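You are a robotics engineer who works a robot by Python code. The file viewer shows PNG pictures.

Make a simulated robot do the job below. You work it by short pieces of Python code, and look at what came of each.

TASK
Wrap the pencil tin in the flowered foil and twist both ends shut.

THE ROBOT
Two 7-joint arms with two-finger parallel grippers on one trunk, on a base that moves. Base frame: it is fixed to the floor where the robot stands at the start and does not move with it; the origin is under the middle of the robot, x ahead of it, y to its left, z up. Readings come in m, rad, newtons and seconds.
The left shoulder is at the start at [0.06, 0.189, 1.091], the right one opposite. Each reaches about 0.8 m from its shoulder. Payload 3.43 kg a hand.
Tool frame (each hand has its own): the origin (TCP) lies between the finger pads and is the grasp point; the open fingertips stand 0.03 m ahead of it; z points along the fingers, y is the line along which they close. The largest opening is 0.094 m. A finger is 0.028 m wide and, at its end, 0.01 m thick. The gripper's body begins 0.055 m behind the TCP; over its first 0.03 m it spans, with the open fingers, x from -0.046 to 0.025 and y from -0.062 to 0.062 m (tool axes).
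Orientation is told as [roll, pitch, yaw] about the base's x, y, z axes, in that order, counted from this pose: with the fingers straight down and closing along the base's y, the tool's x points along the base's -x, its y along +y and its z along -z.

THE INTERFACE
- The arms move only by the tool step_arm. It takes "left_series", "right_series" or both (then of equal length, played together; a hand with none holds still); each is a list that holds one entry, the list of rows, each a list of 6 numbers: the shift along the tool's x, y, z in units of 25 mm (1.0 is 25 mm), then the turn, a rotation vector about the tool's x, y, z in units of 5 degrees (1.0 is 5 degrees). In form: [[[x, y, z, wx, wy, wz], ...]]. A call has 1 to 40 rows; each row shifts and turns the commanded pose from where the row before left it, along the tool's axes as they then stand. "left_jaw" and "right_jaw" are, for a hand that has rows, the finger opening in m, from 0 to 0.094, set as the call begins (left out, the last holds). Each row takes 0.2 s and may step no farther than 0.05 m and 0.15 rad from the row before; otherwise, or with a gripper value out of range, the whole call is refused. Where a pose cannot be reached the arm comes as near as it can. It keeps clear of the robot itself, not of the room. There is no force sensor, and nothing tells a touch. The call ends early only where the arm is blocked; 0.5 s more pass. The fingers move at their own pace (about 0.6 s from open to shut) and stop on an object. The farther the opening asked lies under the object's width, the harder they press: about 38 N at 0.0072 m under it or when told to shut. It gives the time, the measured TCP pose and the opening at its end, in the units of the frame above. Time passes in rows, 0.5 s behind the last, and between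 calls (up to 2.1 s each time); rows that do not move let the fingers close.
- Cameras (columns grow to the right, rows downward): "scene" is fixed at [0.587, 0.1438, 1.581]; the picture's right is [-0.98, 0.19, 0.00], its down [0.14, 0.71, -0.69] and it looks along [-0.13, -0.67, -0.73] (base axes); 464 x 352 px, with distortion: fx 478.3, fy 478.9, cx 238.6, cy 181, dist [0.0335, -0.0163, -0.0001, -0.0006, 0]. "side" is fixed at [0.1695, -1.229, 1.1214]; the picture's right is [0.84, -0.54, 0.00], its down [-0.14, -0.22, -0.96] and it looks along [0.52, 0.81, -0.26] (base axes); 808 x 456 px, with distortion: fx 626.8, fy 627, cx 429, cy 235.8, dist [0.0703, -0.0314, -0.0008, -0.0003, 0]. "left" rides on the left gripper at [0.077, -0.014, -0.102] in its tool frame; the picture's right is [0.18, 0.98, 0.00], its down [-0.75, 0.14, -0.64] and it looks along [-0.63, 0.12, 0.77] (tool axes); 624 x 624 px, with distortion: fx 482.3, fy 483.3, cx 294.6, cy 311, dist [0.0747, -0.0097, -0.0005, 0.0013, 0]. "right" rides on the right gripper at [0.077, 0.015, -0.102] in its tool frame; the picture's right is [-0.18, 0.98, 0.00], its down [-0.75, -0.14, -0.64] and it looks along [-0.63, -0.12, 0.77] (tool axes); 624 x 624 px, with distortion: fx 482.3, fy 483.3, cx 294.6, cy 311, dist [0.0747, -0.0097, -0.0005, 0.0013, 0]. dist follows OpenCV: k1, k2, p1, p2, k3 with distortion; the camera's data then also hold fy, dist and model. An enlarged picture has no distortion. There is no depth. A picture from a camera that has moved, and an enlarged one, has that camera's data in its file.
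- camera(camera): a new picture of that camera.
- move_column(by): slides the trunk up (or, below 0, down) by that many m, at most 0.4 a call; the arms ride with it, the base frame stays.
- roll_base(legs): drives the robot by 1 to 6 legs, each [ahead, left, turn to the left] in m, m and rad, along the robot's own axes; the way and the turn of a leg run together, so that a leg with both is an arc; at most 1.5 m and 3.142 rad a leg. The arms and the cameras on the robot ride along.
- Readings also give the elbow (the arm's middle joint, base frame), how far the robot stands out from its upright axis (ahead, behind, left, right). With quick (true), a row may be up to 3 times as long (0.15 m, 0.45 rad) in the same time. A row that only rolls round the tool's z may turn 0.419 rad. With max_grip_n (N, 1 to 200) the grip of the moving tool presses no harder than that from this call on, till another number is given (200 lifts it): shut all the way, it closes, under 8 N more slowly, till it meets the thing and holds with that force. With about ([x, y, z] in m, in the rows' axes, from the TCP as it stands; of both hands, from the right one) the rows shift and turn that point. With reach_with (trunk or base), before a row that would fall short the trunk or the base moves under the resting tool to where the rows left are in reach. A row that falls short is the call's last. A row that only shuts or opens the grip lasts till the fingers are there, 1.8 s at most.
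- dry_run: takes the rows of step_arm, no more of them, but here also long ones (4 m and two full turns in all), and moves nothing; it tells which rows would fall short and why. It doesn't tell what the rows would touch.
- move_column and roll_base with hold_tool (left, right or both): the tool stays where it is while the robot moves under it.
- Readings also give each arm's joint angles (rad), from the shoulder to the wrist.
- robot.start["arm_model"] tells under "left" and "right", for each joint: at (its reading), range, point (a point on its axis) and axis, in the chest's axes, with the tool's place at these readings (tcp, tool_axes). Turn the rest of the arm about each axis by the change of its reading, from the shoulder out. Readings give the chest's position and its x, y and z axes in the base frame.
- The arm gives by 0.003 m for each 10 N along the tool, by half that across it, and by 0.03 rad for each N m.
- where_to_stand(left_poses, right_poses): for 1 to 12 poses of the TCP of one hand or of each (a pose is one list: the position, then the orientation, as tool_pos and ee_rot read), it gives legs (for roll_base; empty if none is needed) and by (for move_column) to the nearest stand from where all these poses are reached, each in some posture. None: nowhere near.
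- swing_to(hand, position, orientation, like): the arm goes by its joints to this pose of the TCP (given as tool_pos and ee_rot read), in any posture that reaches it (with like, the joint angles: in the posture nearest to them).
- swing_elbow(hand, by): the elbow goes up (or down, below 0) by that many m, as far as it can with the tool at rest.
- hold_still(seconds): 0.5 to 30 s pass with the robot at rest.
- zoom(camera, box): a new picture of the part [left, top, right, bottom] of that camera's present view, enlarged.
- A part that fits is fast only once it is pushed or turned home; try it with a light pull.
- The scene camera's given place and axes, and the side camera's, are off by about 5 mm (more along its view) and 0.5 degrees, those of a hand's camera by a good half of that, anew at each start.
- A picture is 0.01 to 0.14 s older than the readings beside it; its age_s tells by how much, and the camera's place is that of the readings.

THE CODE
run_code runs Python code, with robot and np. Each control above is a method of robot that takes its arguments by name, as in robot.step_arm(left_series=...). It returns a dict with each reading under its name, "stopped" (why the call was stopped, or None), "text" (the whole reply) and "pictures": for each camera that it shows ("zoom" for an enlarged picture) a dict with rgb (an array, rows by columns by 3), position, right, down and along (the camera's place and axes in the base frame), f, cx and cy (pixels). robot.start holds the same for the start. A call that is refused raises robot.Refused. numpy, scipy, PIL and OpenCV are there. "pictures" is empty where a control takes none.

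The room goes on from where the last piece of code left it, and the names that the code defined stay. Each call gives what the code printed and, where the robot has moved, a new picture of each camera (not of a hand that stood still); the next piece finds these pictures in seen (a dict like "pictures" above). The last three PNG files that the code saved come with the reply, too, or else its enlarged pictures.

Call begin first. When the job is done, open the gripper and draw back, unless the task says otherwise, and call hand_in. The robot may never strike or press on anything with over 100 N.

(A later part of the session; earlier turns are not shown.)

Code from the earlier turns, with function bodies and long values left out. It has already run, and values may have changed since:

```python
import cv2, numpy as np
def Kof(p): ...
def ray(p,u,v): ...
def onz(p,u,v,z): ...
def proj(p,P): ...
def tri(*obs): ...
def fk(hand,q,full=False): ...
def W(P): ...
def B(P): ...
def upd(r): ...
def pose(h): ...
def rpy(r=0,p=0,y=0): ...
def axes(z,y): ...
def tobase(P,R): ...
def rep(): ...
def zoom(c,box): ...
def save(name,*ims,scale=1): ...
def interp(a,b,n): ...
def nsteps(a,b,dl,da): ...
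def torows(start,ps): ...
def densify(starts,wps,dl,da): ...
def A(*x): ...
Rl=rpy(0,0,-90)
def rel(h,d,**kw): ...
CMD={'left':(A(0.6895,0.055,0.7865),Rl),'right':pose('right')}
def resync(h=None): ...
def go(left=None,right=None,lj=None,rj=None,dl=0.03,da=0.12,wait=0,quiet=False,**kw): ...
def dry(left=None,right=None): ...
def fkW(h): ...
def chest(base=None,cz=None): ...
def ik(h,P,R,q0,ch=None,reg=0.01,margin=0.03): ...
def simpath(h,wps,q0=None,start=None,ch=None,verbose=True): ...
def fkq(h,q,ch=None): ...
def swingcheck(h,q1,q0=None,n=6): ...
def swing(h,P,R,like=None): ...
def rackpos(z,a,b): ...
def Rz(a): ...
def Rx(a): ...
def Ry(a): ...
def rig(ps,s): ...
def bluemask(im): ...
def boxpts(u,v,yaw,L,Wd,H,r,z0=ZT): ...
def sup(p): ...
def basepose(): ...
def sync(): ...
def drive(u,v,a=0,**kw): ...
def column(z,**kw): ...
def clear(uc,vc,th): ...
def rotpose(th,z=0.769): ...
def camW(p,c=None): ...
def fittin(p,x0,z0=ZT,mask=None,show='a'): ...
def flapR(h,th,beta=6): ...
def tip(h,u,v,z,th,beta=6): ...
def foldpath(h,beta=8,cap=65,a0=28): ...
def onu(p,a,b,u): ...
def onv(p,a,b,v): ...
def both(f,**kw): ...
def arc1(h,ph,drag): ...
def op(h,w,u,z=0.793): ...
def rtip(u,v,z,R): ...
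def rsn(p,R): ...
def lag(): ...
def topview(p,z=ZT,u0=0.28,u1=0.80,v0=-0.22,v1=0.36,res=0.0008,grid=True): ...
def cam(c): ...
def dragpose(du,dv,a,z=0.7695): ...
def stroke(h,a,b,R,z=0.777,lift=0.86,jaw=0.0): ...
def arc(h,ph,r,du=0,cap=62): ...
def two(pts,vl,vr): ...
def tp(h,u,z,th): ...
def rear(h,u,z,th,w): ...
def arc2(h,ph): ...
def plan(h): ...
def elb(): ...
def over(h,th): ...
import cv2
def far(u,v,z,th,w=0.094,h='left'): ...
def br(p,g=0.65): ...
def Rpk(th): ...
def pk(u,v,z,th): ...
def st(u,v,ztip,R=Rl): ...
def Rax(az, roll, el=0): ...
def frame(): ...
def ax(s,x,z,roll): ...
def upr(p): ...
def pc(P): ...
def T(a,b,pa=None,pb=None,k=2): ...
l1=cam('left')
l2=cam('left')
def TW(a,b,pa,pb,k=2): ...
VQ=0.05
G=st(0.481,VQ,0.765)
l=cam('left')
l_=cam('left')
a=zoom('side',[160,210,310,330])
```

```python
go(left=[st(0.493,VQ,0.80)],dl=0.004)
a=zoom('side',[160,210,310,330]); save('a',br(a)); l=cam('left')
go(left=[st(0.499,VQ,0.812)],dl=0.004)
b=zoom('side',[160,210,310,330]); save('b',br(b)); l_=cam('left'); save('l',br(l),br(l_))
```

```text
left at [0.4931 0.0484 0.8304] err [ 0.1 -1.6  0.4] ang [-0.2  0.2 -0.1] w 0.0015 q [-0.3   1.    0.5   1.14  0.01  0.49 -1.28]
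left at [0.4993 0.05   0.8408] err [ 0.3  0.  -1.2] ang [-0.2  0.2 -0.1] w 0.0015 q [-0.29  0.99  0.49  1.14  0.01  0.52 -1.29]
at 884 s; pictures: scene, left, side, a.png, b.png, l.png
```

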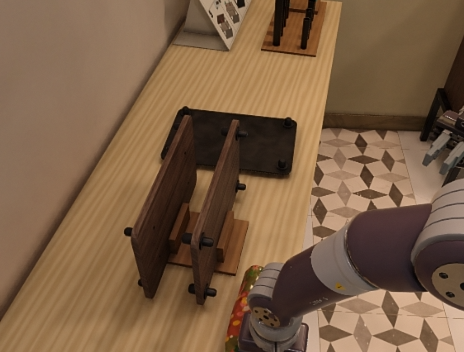

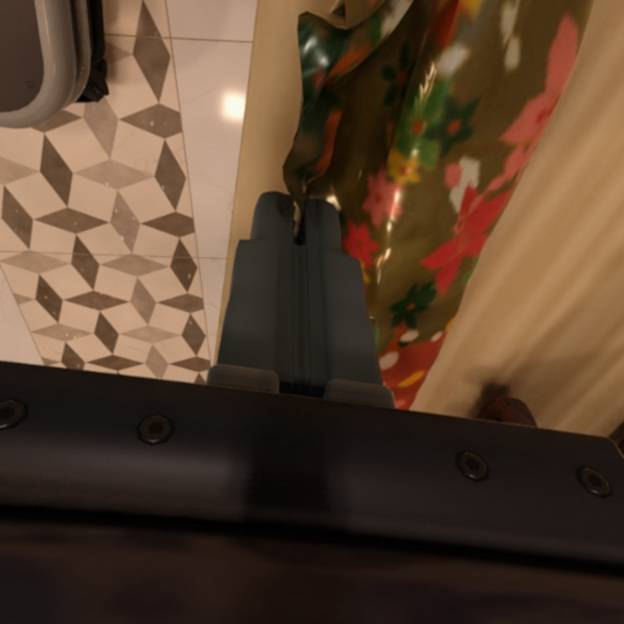

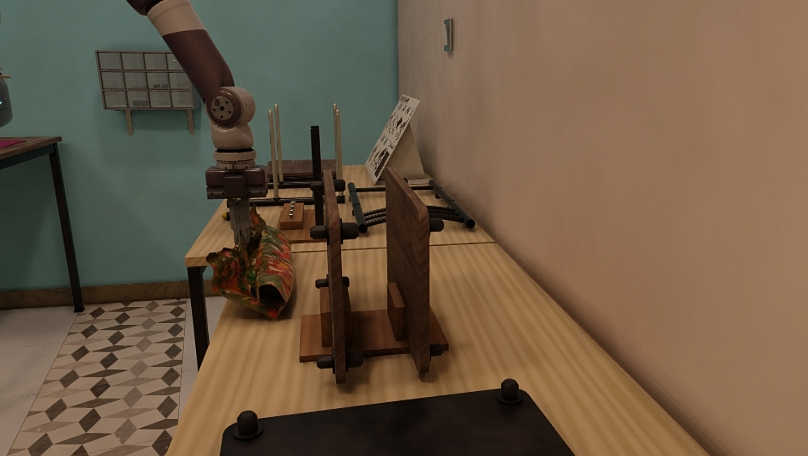

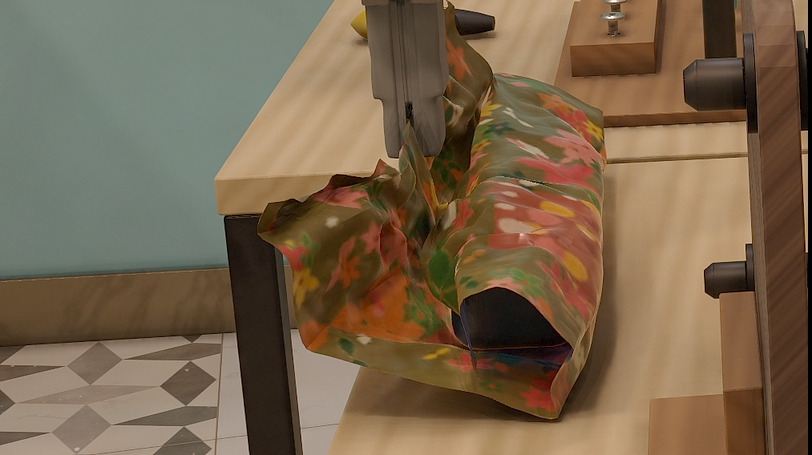

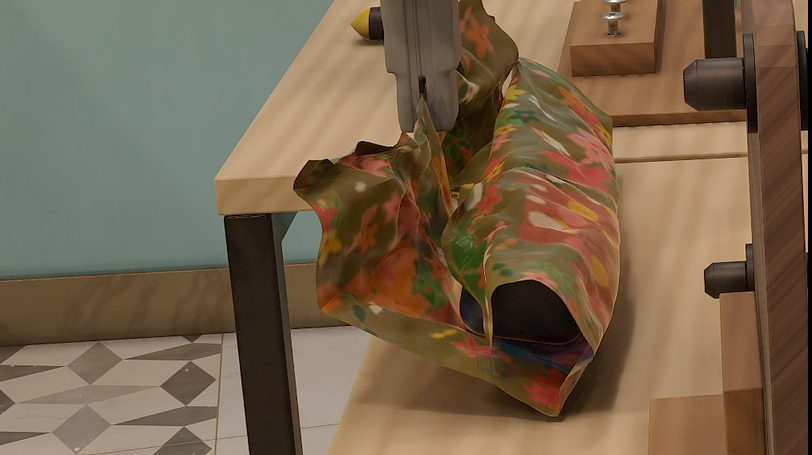

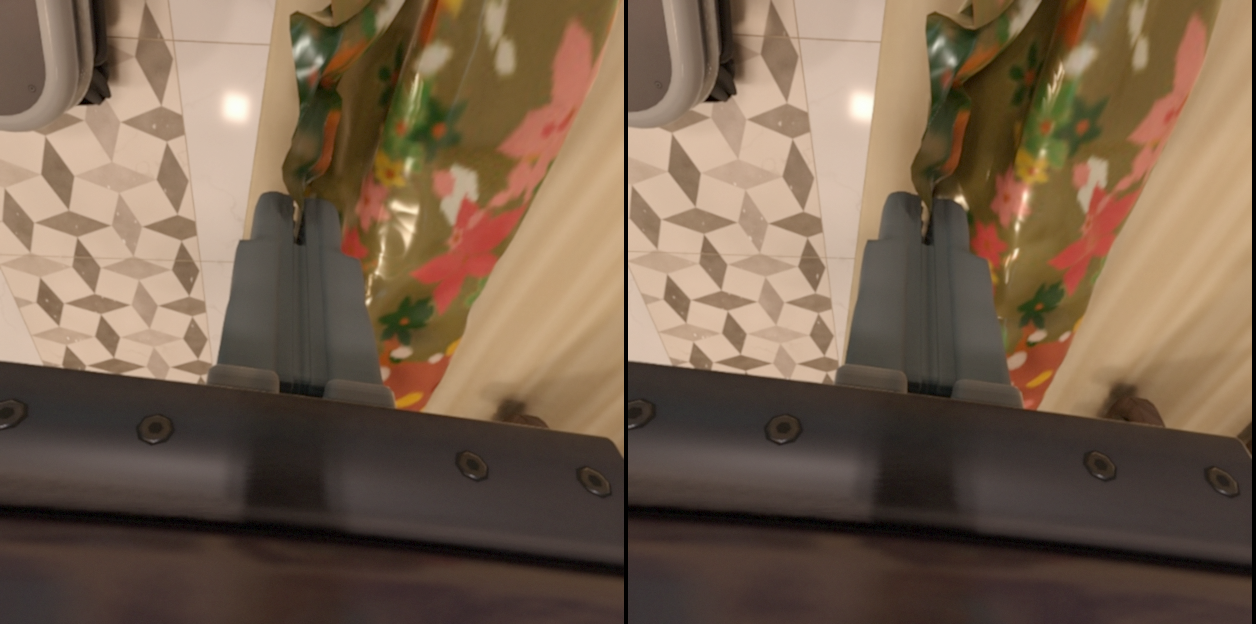

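```python
go(left=[st(0.497,VQ,0.80),st(0.497,VQ,0.79),st(0.499,VQ,0.785)],dl=0.004)
a=zoom('side',[160,210,310,330]); save('a',br(a))
go(left=st(0.496,VQ,0.789),lj=0.012,wait=2,quiet=True)
go(left=[st(0.496,VQ,0.815)],dl=0.006,quiet=True)
l=cam('left')
go(left=[st(0.50,VQ,0.85)],dl=0.012,quiet=True)
go(left=[(A(0.53,0.07,0.93),Rl)],lj=0.094,quiet=True)
b=zoom('side',[160,210,310,330]); save('b',br(b)); l_=cam('left'); save('l',br(l),br(l_))
```

```text
left at [0.4989 0.049  0.8147] err [-0.1 -1.  -0.3] ang [-0.2  0.2 -0.1] w 0.0015 q [-0.29  1.07  0.49  1.09  0.01  0.5  -1.29]
at 890 s; pictures: scene, left, side, a.png, b.png, l.png
```

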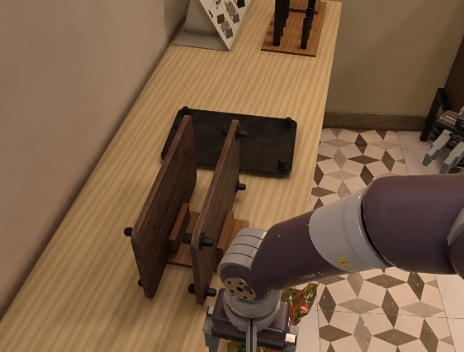

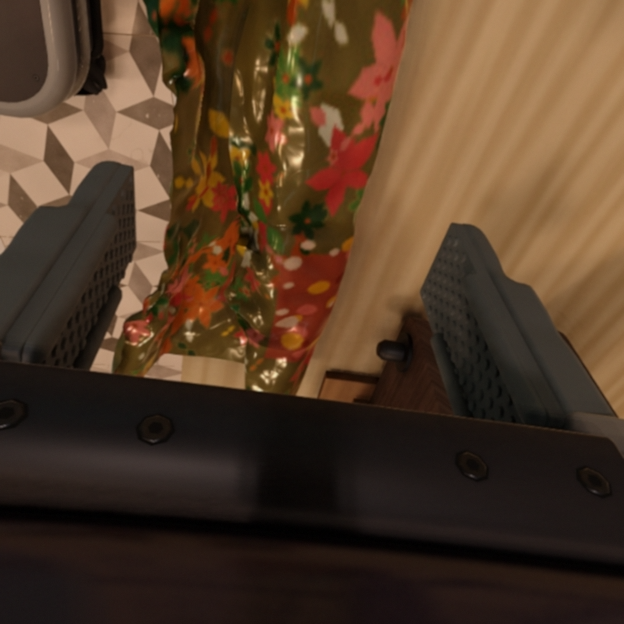

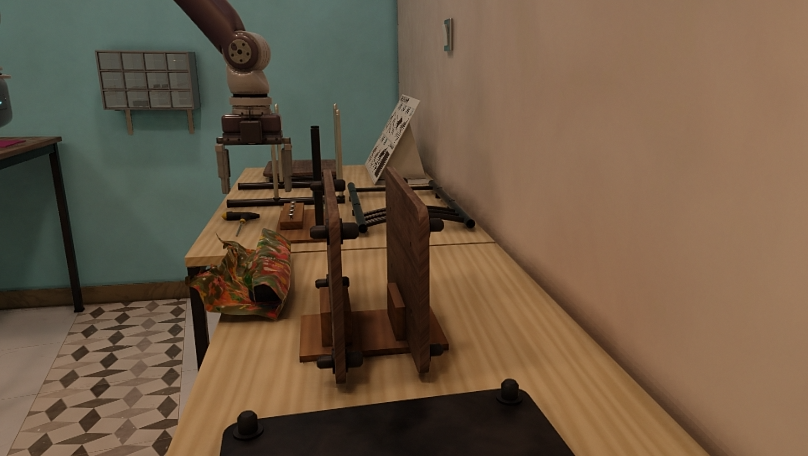

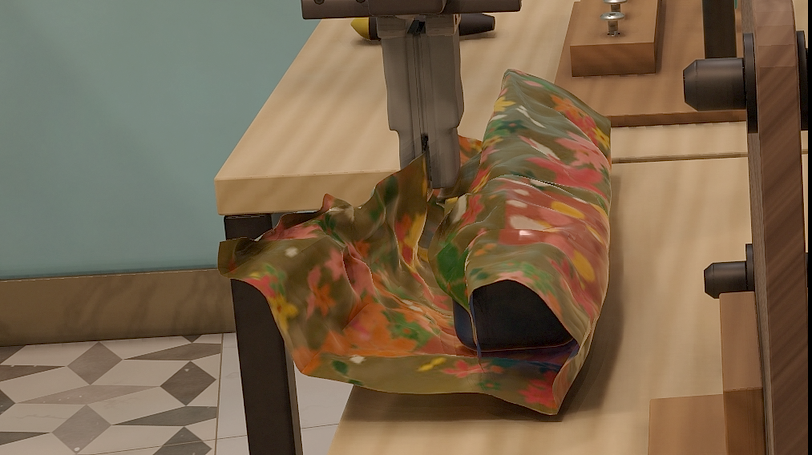

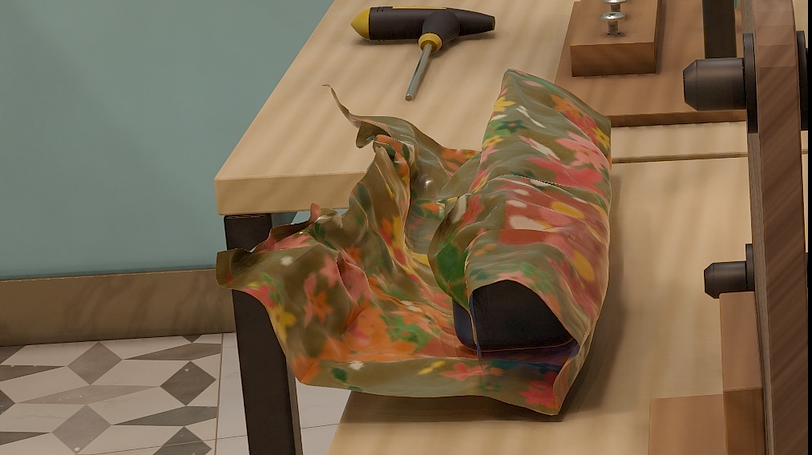

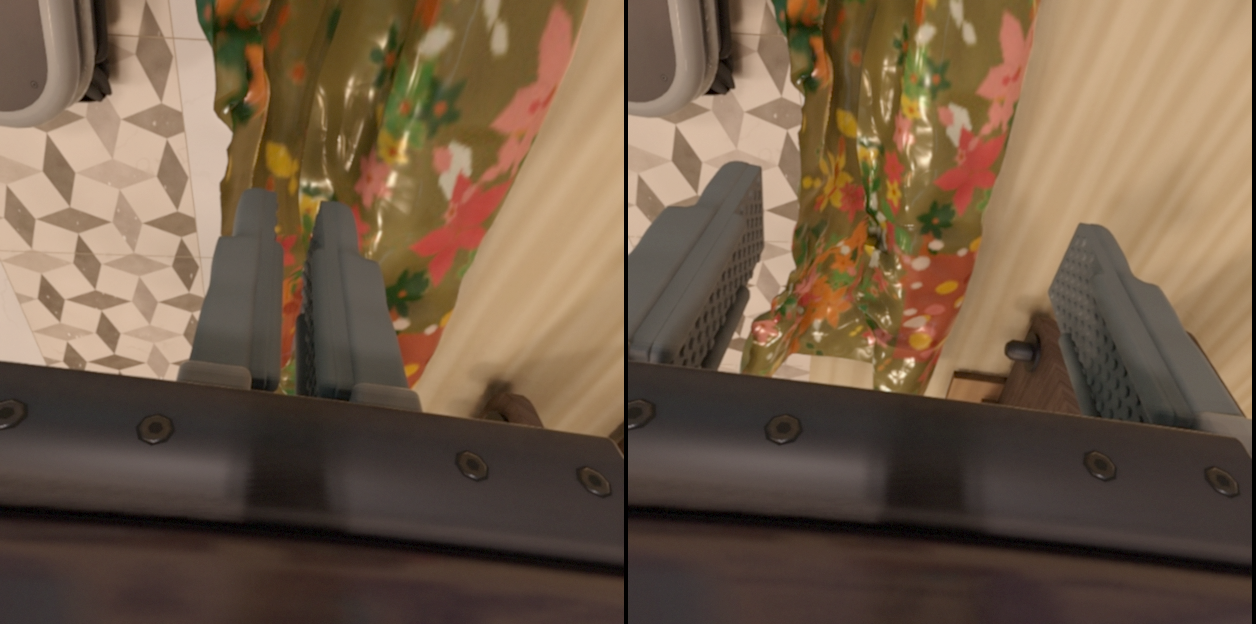

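```python
print([onz(l_,x,y,0.77).round(3) for x,y in ((408,30),(378,150),(350,260),(320,340))])
print('seam side',[onz(l_,x,y,0.775).round(3) for x,y in ((250,60),(252,150),(255,230))])
for n,px in (('tin seam bottom',(456,345)),('tin top',(505,281)),):
    print(n,onv(b,*px,-0.065).round(3))
a=zoom('side',[215,255,305,325]); 
im=br(a,0.45)
for v in (-0.065,):
    pts=[proj(a,A(u-0.010,v,z-0.004)) for u,z in ((0.5085,0.745),(0.5615,0.745),(0.5615,0.786),(0.5085,0.786))]
    cv2.polylines(im,[np.array(pts).round().astype(np.int32).reshape(-1,1,2)],True,(0,255,255),1)
save('a',im)
save('t',topview(l_,z=0.775,u0=0.40,u1=0.64,v0=-0.2,v1=0.2))
```

```text
[array([0.578, 0.112, 0.77 ]), array([0.581, 0.057, 0.77 ]), array([ 0.585, -0.014,  0.77 ]), array([ 0.582, -0.086,  0.77 ])]
seam side [array([0.508, 0.088, 0.775]), array([0.514, 0.046, 0.775]), array([ 0.522, -0.001,  0.775])]
tin seam bottom [ 0.507 -0.065  0.748]
tin top [ 0.53  -0.065  0.776]
at 890 s; pictures: a.png, t.png
```

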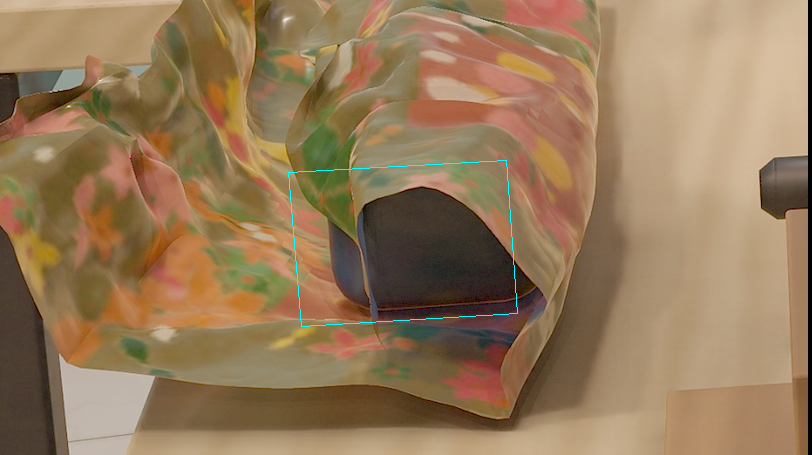

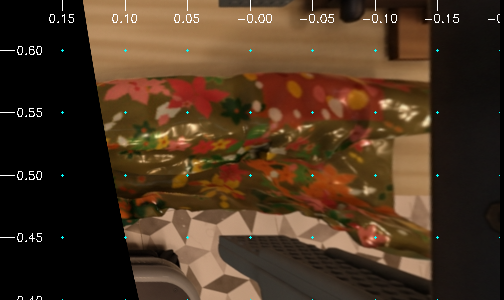

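```python
Rg=rpy(0,0,-88)
go(left=[st(0.555,0.06,0.83,Rg)],lj=0.082,quiet=True)
go(left=[st(0.555,0.06,0.785,Rg),st(0.552,0.06,0.756,Rg)],dl=0.006)
go(left=[st(0.547,0.06,0.754,Rg)],lj=0.072,wait=1,quiet=True)
G=st(0.544,0.06,0.754,Rg)
for w in (0.065,0.061,0.0575,0.054):
    go(left=G,lj=w,wait=1)
a=zoom('side',[160,210,310,330]); save('a',br(a))
```

```text
left at [0.5528 0.0592 0.7878] err [ 0.8 -0.8  1.8] ang [-0.2 -0.  -0.1] w 0.0818 q [-0.24  1.35  0.32  0.79  0.01  0.68 -1.3 ]
left at [0.5437 0.0595 0.7845] err [-0.3 -0.5  0.5] ang [-0.1  0.1 -0.1] w 0.0648 q [-0.25  1.32  0.35  0.83  0.    0.65 -1.29]
left at [0.5442 0.0595 0.7848] err [ 0.2 -0.5  0.8] ang [-0.   0.2 -0.1] w 0.061 q [-0.25  1.32  0.34  0.83  0.    0.65 -1.29]
left at [0.5439 0.0595 0.785 ] err [-0.1 -0.5  1. ] ang [-0.   0.2 -0.1] w 0.0572 q [-0.25  1.32  0.34  0.83  0.    0.65 -1.29]
left at [0.543  0.0592 0.7844] err [-1.  -0.8  0.4] ang [ 0.1  0.2 -0.1] w 0.0563 q [-0.25  1.32  0.34  0.83  0.    0.65 -1.29]
at 898 s; pictures: scene, left, side, a.png
```

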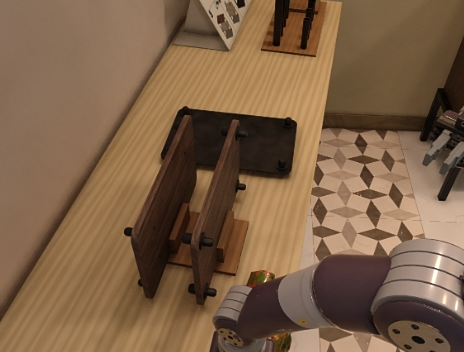

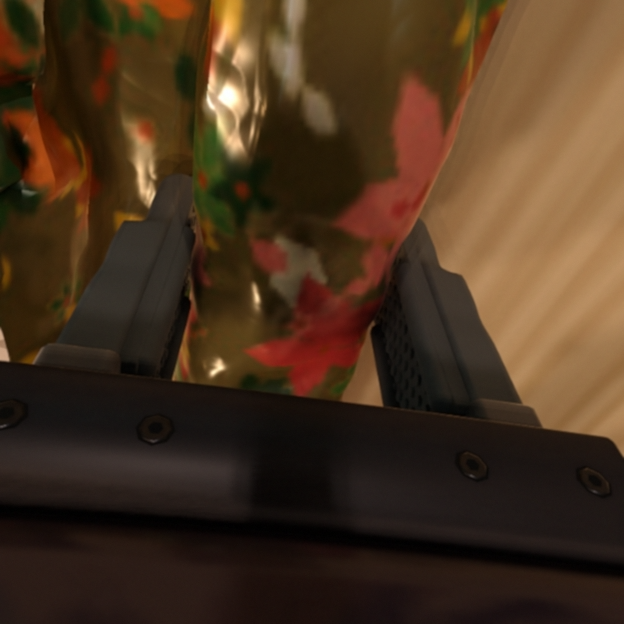

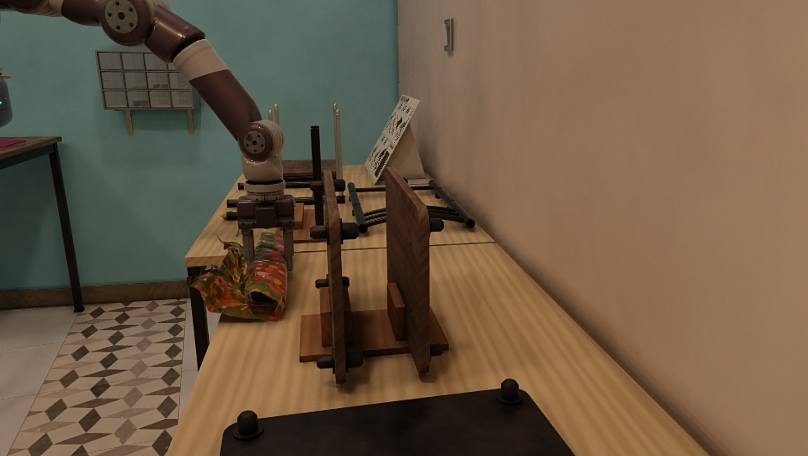

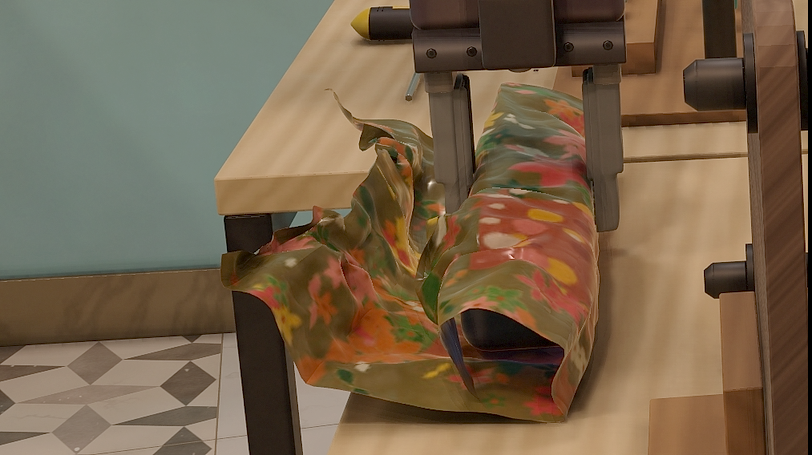

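```python
drive(0.055,0.04,0,hold_tool='left'); sync()
go(left=[st(0.543,0.06,0.763,Rg),st(0.535,0.125,0.763,Rl),st(0.535,0.125,0.7545,Rl)],dl=0.01)
TC=A(0.535,0.087)
def rt(u,v,z,el=-60,az=90):
    R=Rax(az,180,el); return (A(u,v,z)-0.03*R[:,2],R)
wp=[rt(0.42,-0.16,0.95,-35,75),rt(0.53,-0.04,0.87),rt(0.535,0.02,0.758)]
simpath('right',wp)
d=dry(right=wp); print(d['text'][:300])
a=zoom('side',[160,200,310,320]); save('a',br(a))
```

```text
base [ 0.0525  0.0362 -0.007 ] None
left at [0.5357 0.1252 0.7869] err [0.7 0.2 2.4] ang [ 0.1 -0.1 -0.1] w 0.0563 q [-0.22  1.07  0.56  1.12  0.    0.39 -1.35]
  [ 0.414 -0.184  0.967] q [ 0.63  0.59  0.65  1.77 -2.03 -1.01  0.15] err 0.0
  [ 0.53  -0.055  0.896] q [ 0.    0.86  0.42  1.47 -2.15 -0.64  0.68] err 0.0001
  [0.535 0.005 0.784] q [-0.14  1.22  0.42  1.17 -1.99 -0.57  0.64] err 0.0
every row is in reach
every row is in reach
at 902 s; pictures: scene, right, left, side, a.png
```

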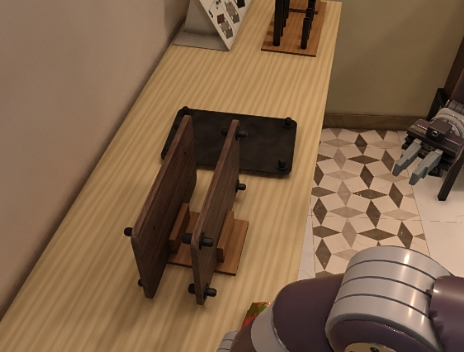

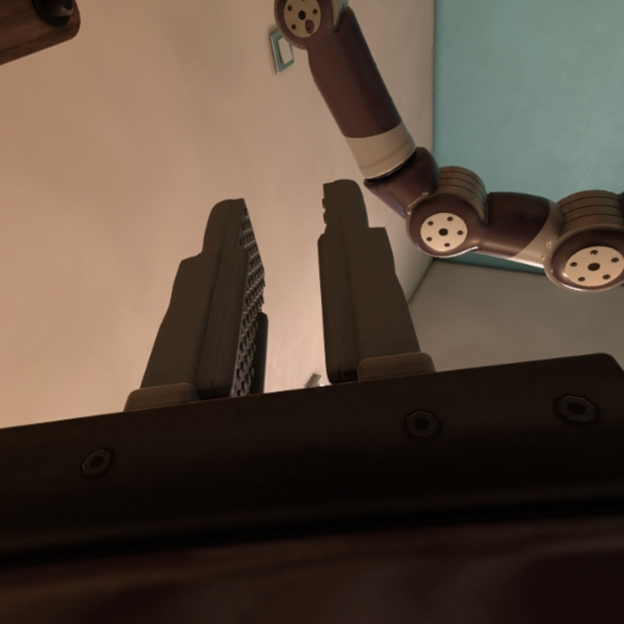

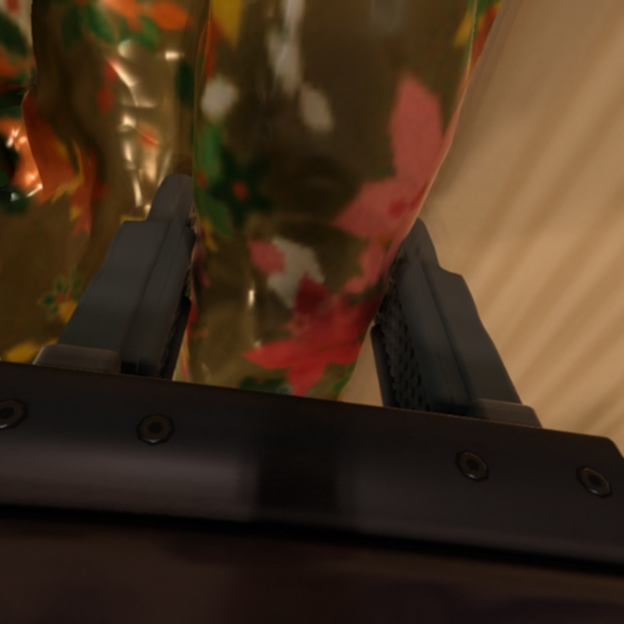

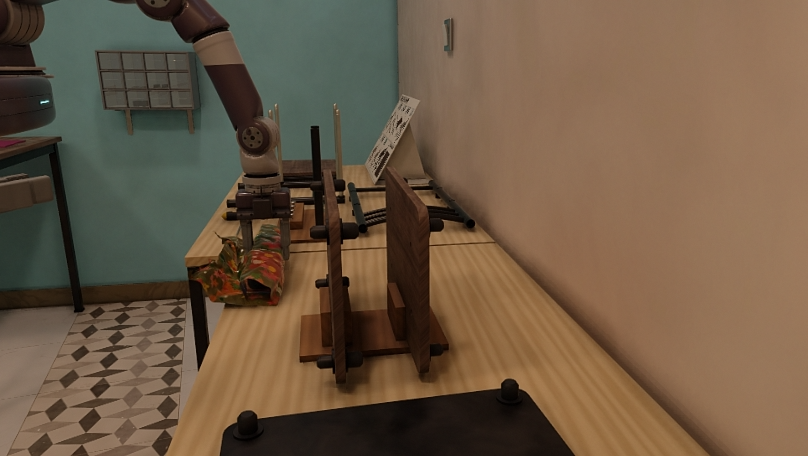

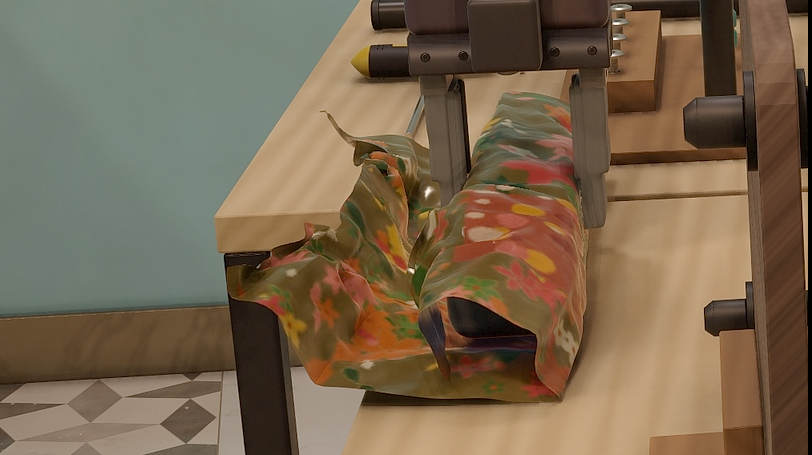

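```python
go(right=[rt(0.42,-0.16,0.95,-35,75),rt(0.50,-0.06,0.90),rt(0.535,-0.005,0.825)],rj=0.076,da=0.12)
r=cam('right')
go(right=[rt(0.535,0.022,0.758)],dl=0.007)
r_=cam('right'); save('r',br(r),br(r_))
```

```text
right at [ 0.5365 -0.0245  0.8498] err [ 1.5 -4.5 -1.2] ang [-0.1  0.1  0.1] w 0.0763 q [-0.07  1.    0.42  1.36 -2.07 -0.6   0.66]
right at [0.5355 0.0062 0.7831] err [ 0.5 -0.8 -0.9] ang [-0.1  0.1  0.1] w 0.0763 q [-0.14  1.22  0.41  1.18 -1.98 -0.57  0.63]
at 909 s; pictures: scene, right, side, r.png
```

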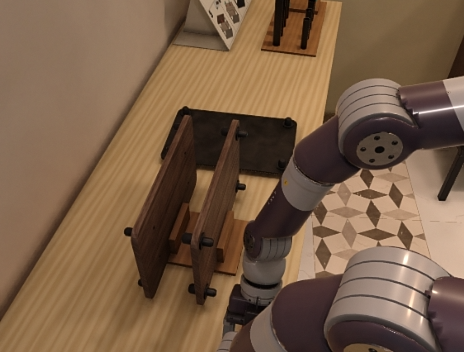

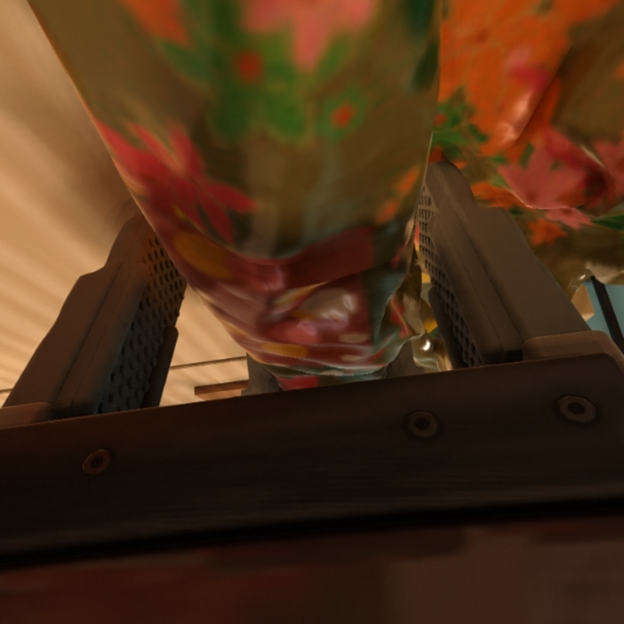

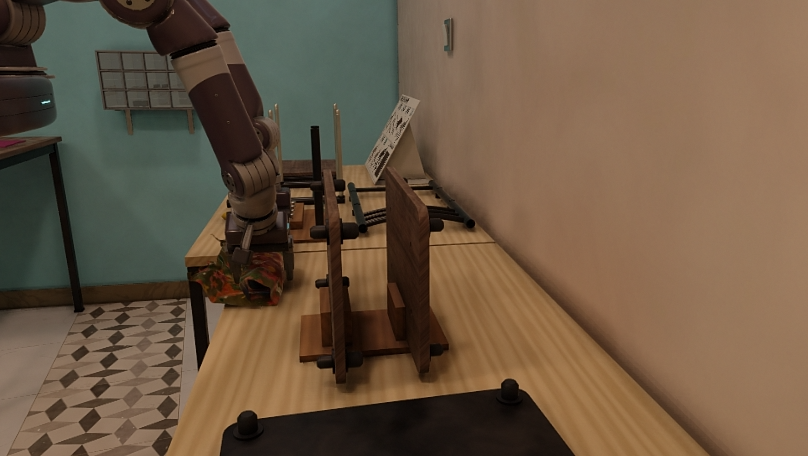

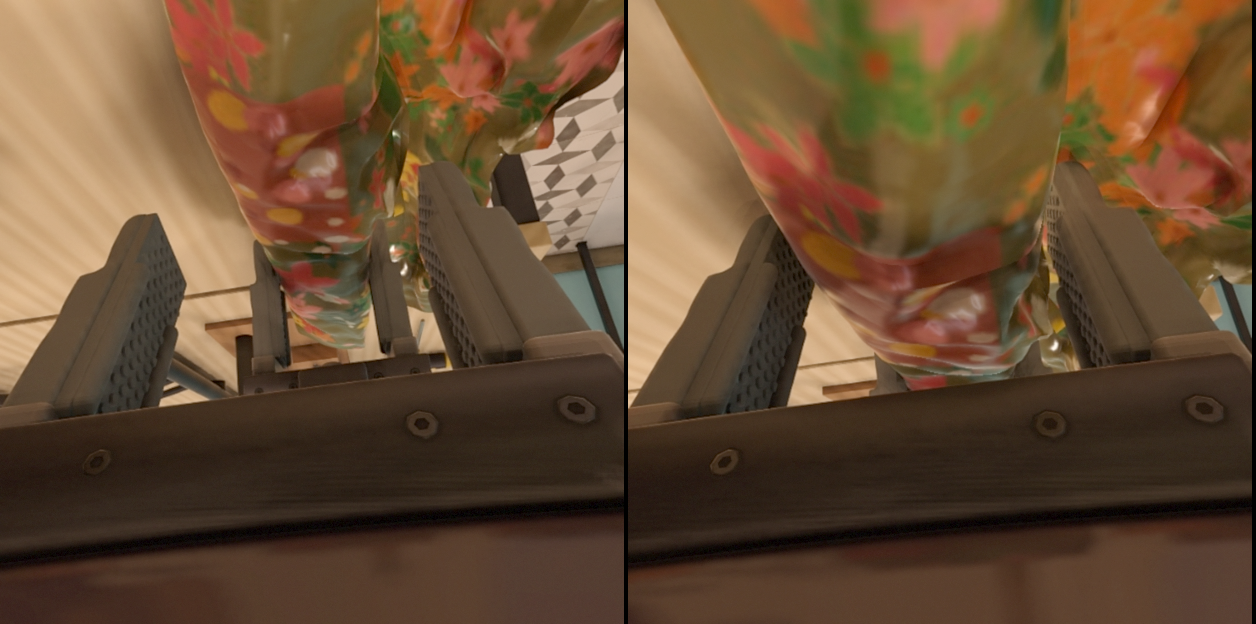

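```python
GR=rt(0.535,0.026,0.757)
for w in (0.066,0.061,0.0575,0.054):
    go(right=GR,rj=w,wait=1)
go(left=CMD['left'],lj=0.062,wait=2,quiet=True)
go(left=CMD['left'],lj=0.07,wait=1,quiet=True)
go(left=[st(0.535,0.127,0.78)],dl=0.008,quiet=True)
l=cam('left')
go(left=[st(0.535,0.135,0.83),st(0.48,0.16,0.86)],dl=0.015,quiet=True)
go(left=CMD['left'],lj=0.094,wait=2,quiet=True)
l1=cam('left')
go(left=[st(0.515,0.16,0.86)],quiet=True)
l2=cam('left')
save('l1',br(l1),scale=2); save('l2',br(l2),scale=2)
```

```text
right at [0.5358 0.0108 0.7829] err [ 0.8 -0.2 -0.1] ang [-0.1  0.1  0.1] w 0.0663 q [-0.15  1.22  0.41  1.18 -1.98 -0.56  0.64]
right at [0.5358 0.0106 0.7827] err [ 0.8 -0.4 -0.3] ang [ 0.1 -0.3  0.1] w 0.0607 q [-0.15  1.22  0.42  1.18 -1.96 -0.56  0.62]
right at [0.5355 0.0104 0.7827] err [ 0.5 -0.6 -0.3] ang [ 0.1 -0.2  0.1] w 0.0588 q [-0.15  1.22  0.42  1.18 -1.96 -0.56  0.63]
right at [0.5353 0.0107 0.7828] err [ 0.3 -0.3 -0.2] ang [ 0.1 -0.2  0. ] w 0.0583 q [-0.15  1.22  0.42  1.18 -1.96 -0.56  0.63]
at 922 s; pictures: scene, right, left, side, l1.png, l2.png
```

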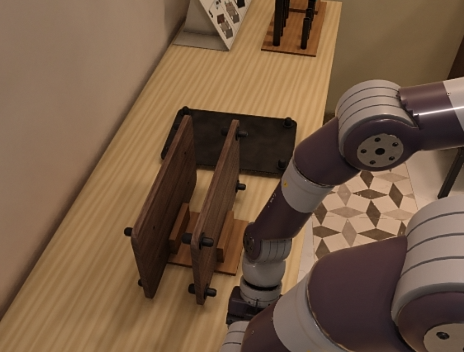

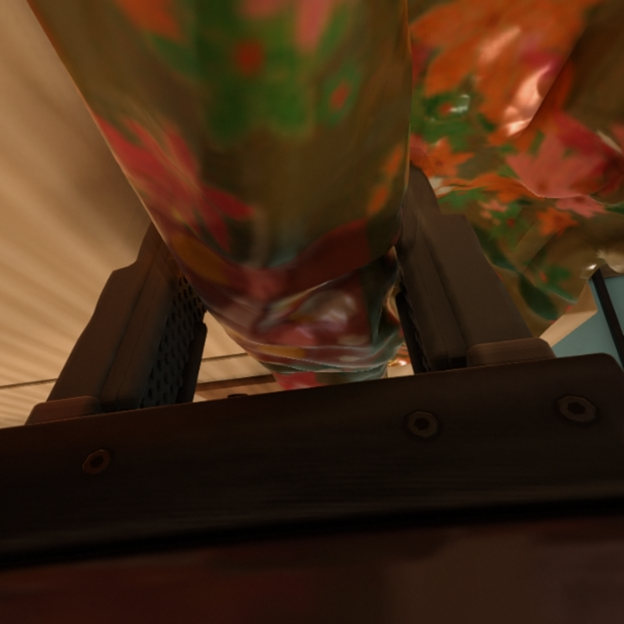

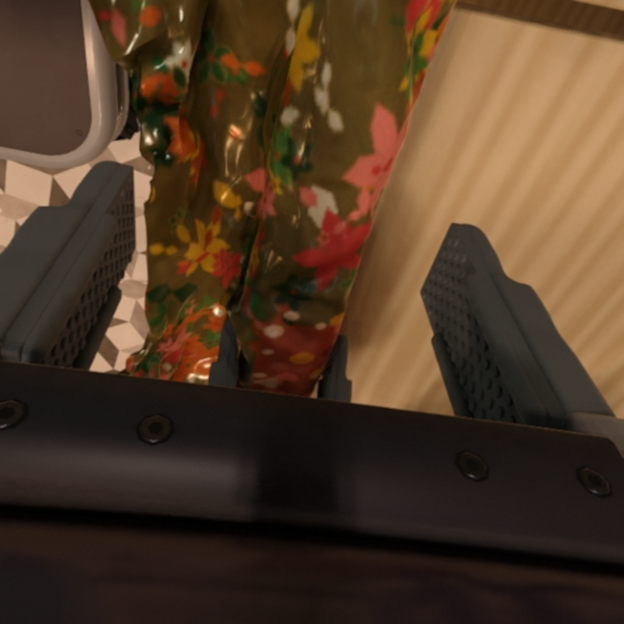

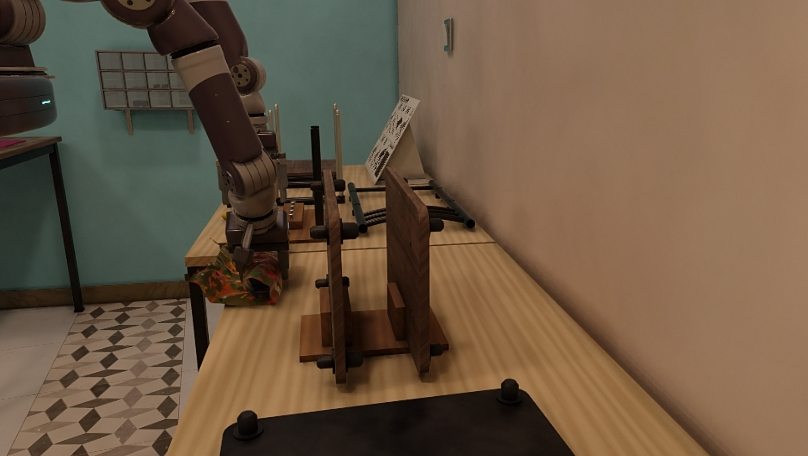

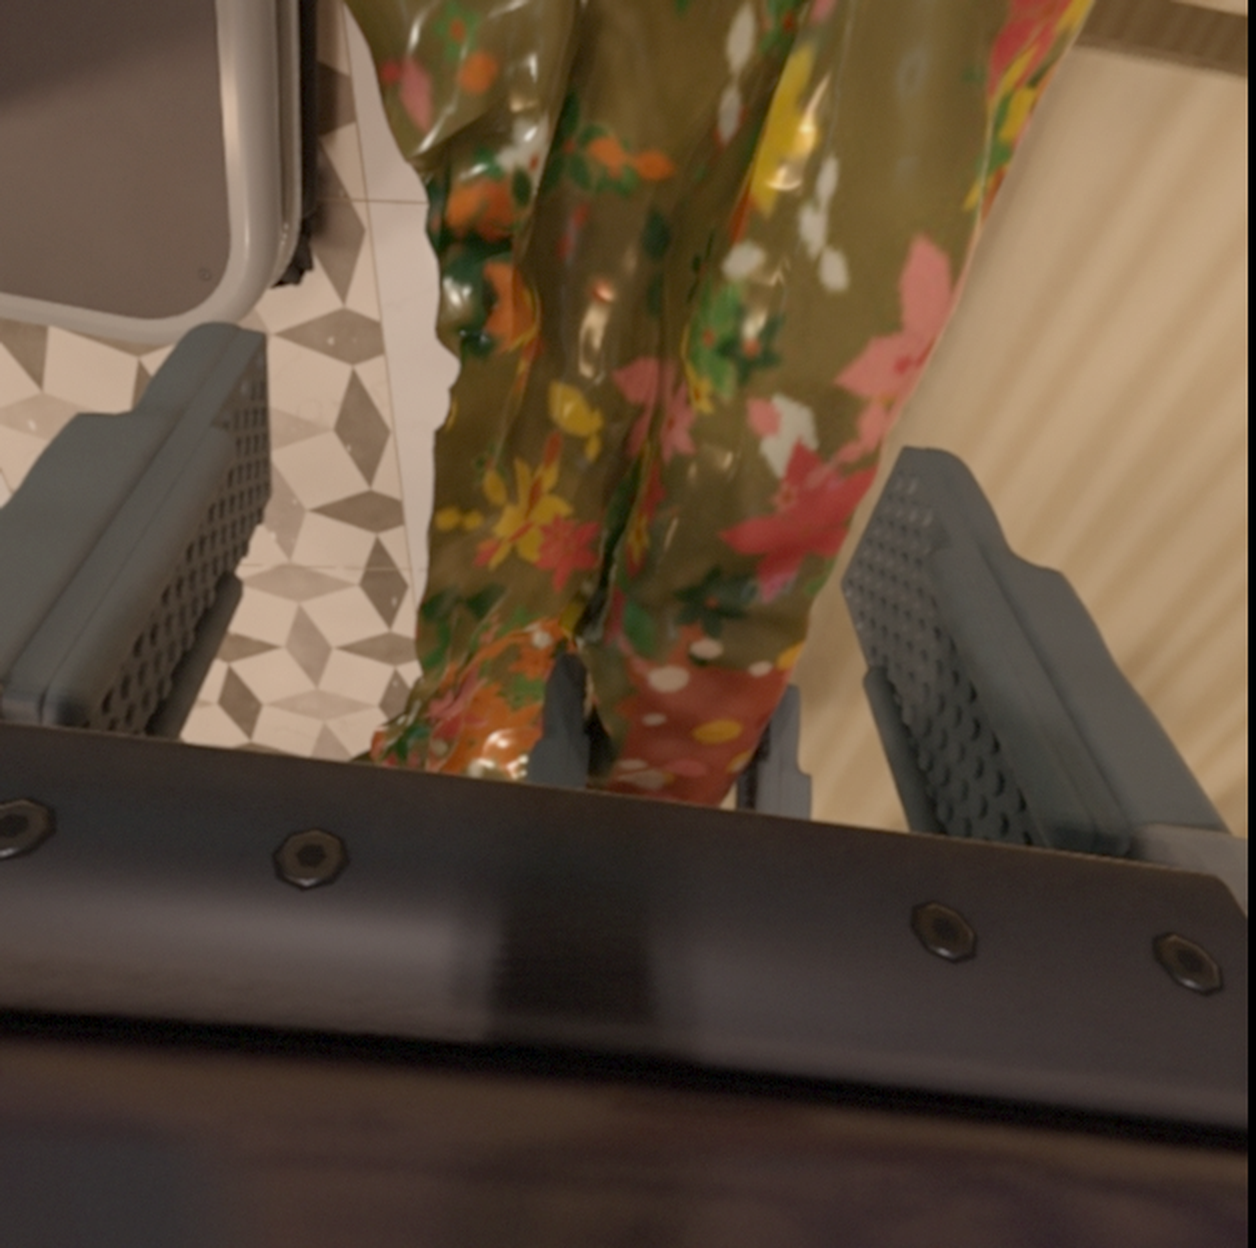

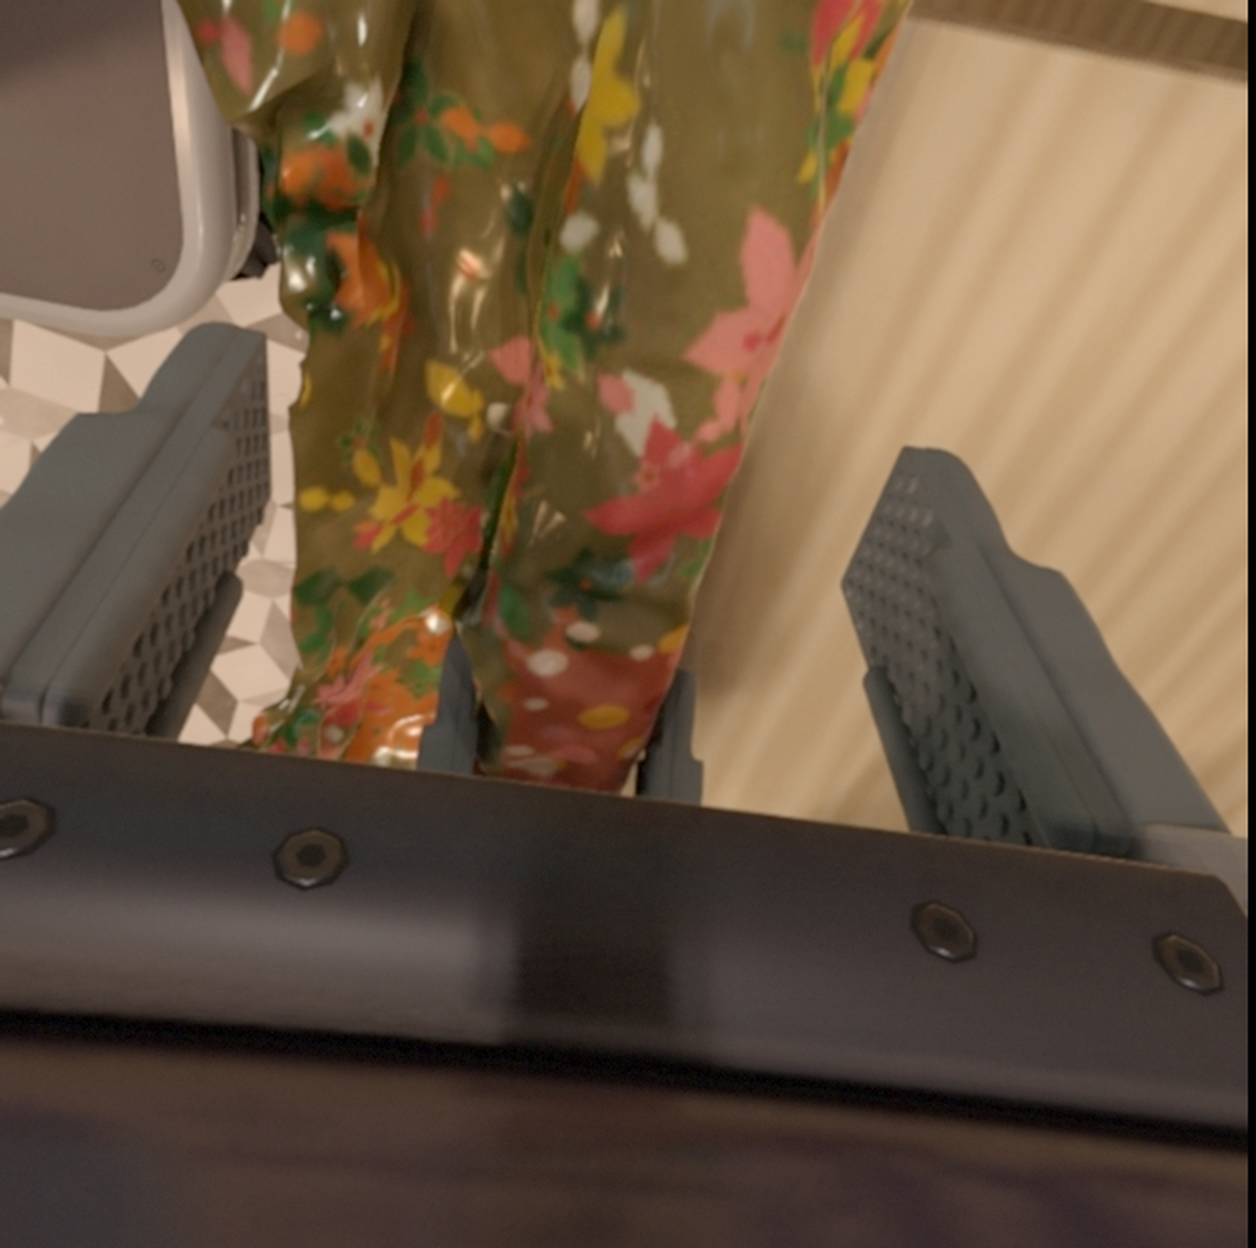

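```python
for n,a_,b_ in (('edge notch',(458,362),(305,355)),('edge yellow',(436,428),(291,407)),('yellow leaf',(448,519),(313,498)),('edge dk',(437,330),(280,300)),('edge corner',(412,165),(243,130)),('orange',(505,300),(360,270)),('yellow big',(572,408),(447,387)),('small green',(485,465),(357,440)),('orange pair',(652,167),(507,137)),('edge green',(420,605),(293,592))):
    print(n,*TW(a_,b_,l1,l2))
```

```text
edge notch [0.458 0.137 0.782] [0.0015 0.0015]
edge yellow [0.454 0.119 0.78 ] [0.0003 0.0003]
yellow leaf [0.459 0.095 0.781] [0.0007 0.0007]
edge dk [0.452 0.145 0.781] [0.0008 0.0008]
edge corner [0.443 0.174 0.77 ] [0.0006 0.0006]
orange [0.466 0.147 0.762] [0.001 0.001]
yellow big [0.488 0.116 0.749] [0.0006 0.0006]
small green [0.467 0.103 0.763] [0.0012 0.0012]
orange pair [0.496 0.178 0.746] [0.0007 0.0007]
edge green [0.454 0.065 0.782] [0. 0.]
at 922 s; pictures: none, as the robot has not moved
```

```python
VQ=0.122
go(left=[st(0.46,VQ,0.81)],lj=0.032,quiet=True)
G=st(0.46,VQ,0.757)
go(left=[G],dl=0.008)
for w in (0.018,0.009,0.005,0.001):
    go(left=G,lj=w,wait=1,quiet=w>0.006)
l=cam('left')
go(left=[st(0.468,VQ,0.778),st(0.484,VQ,0.794),st(0.501,VQ,0.802)],dl=0.005)
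l_=cam('left'); save('l',br(l),br(l_))
a=zoom('side',[160,200,310,320]); save('a',br(a))
```

```text
left at [0.4599 0.1216 0.7874] err [-0.1 -0.4  0.4] ang [-0.2  0.2  0. ] w 0.0319 q [-0.28  0.89  0.73  1.36  0.01  0.17 -1.3 ]
left at [0.4602 0.1213 0.7881] err [ 0.2 -0.7  1.1] ang [ 0.  -0.1  0. ] w 0.0061 q [-0.28  0.88  0.73  1.36 -0.01  0.16 -1.28]
left at [0.46   0.1209 0.7883] err [ 0.  -1.1  1.3] ang [0.1 0.  0. ] w 0.0054 q [-0.28  0.88  0.73  1.36 -0.    0.16 -1.28]
left at [0.5011 0.1216 0.8322] err [ 0.1 -0.4  0.2] ang [0.1 0.  0. ] w 0.0054 q [-0.26  0.83  0.64  1.34 -0.    0.33 -1.31]
at 934 s; pictures: scene, left, side, l.png, a.png
```

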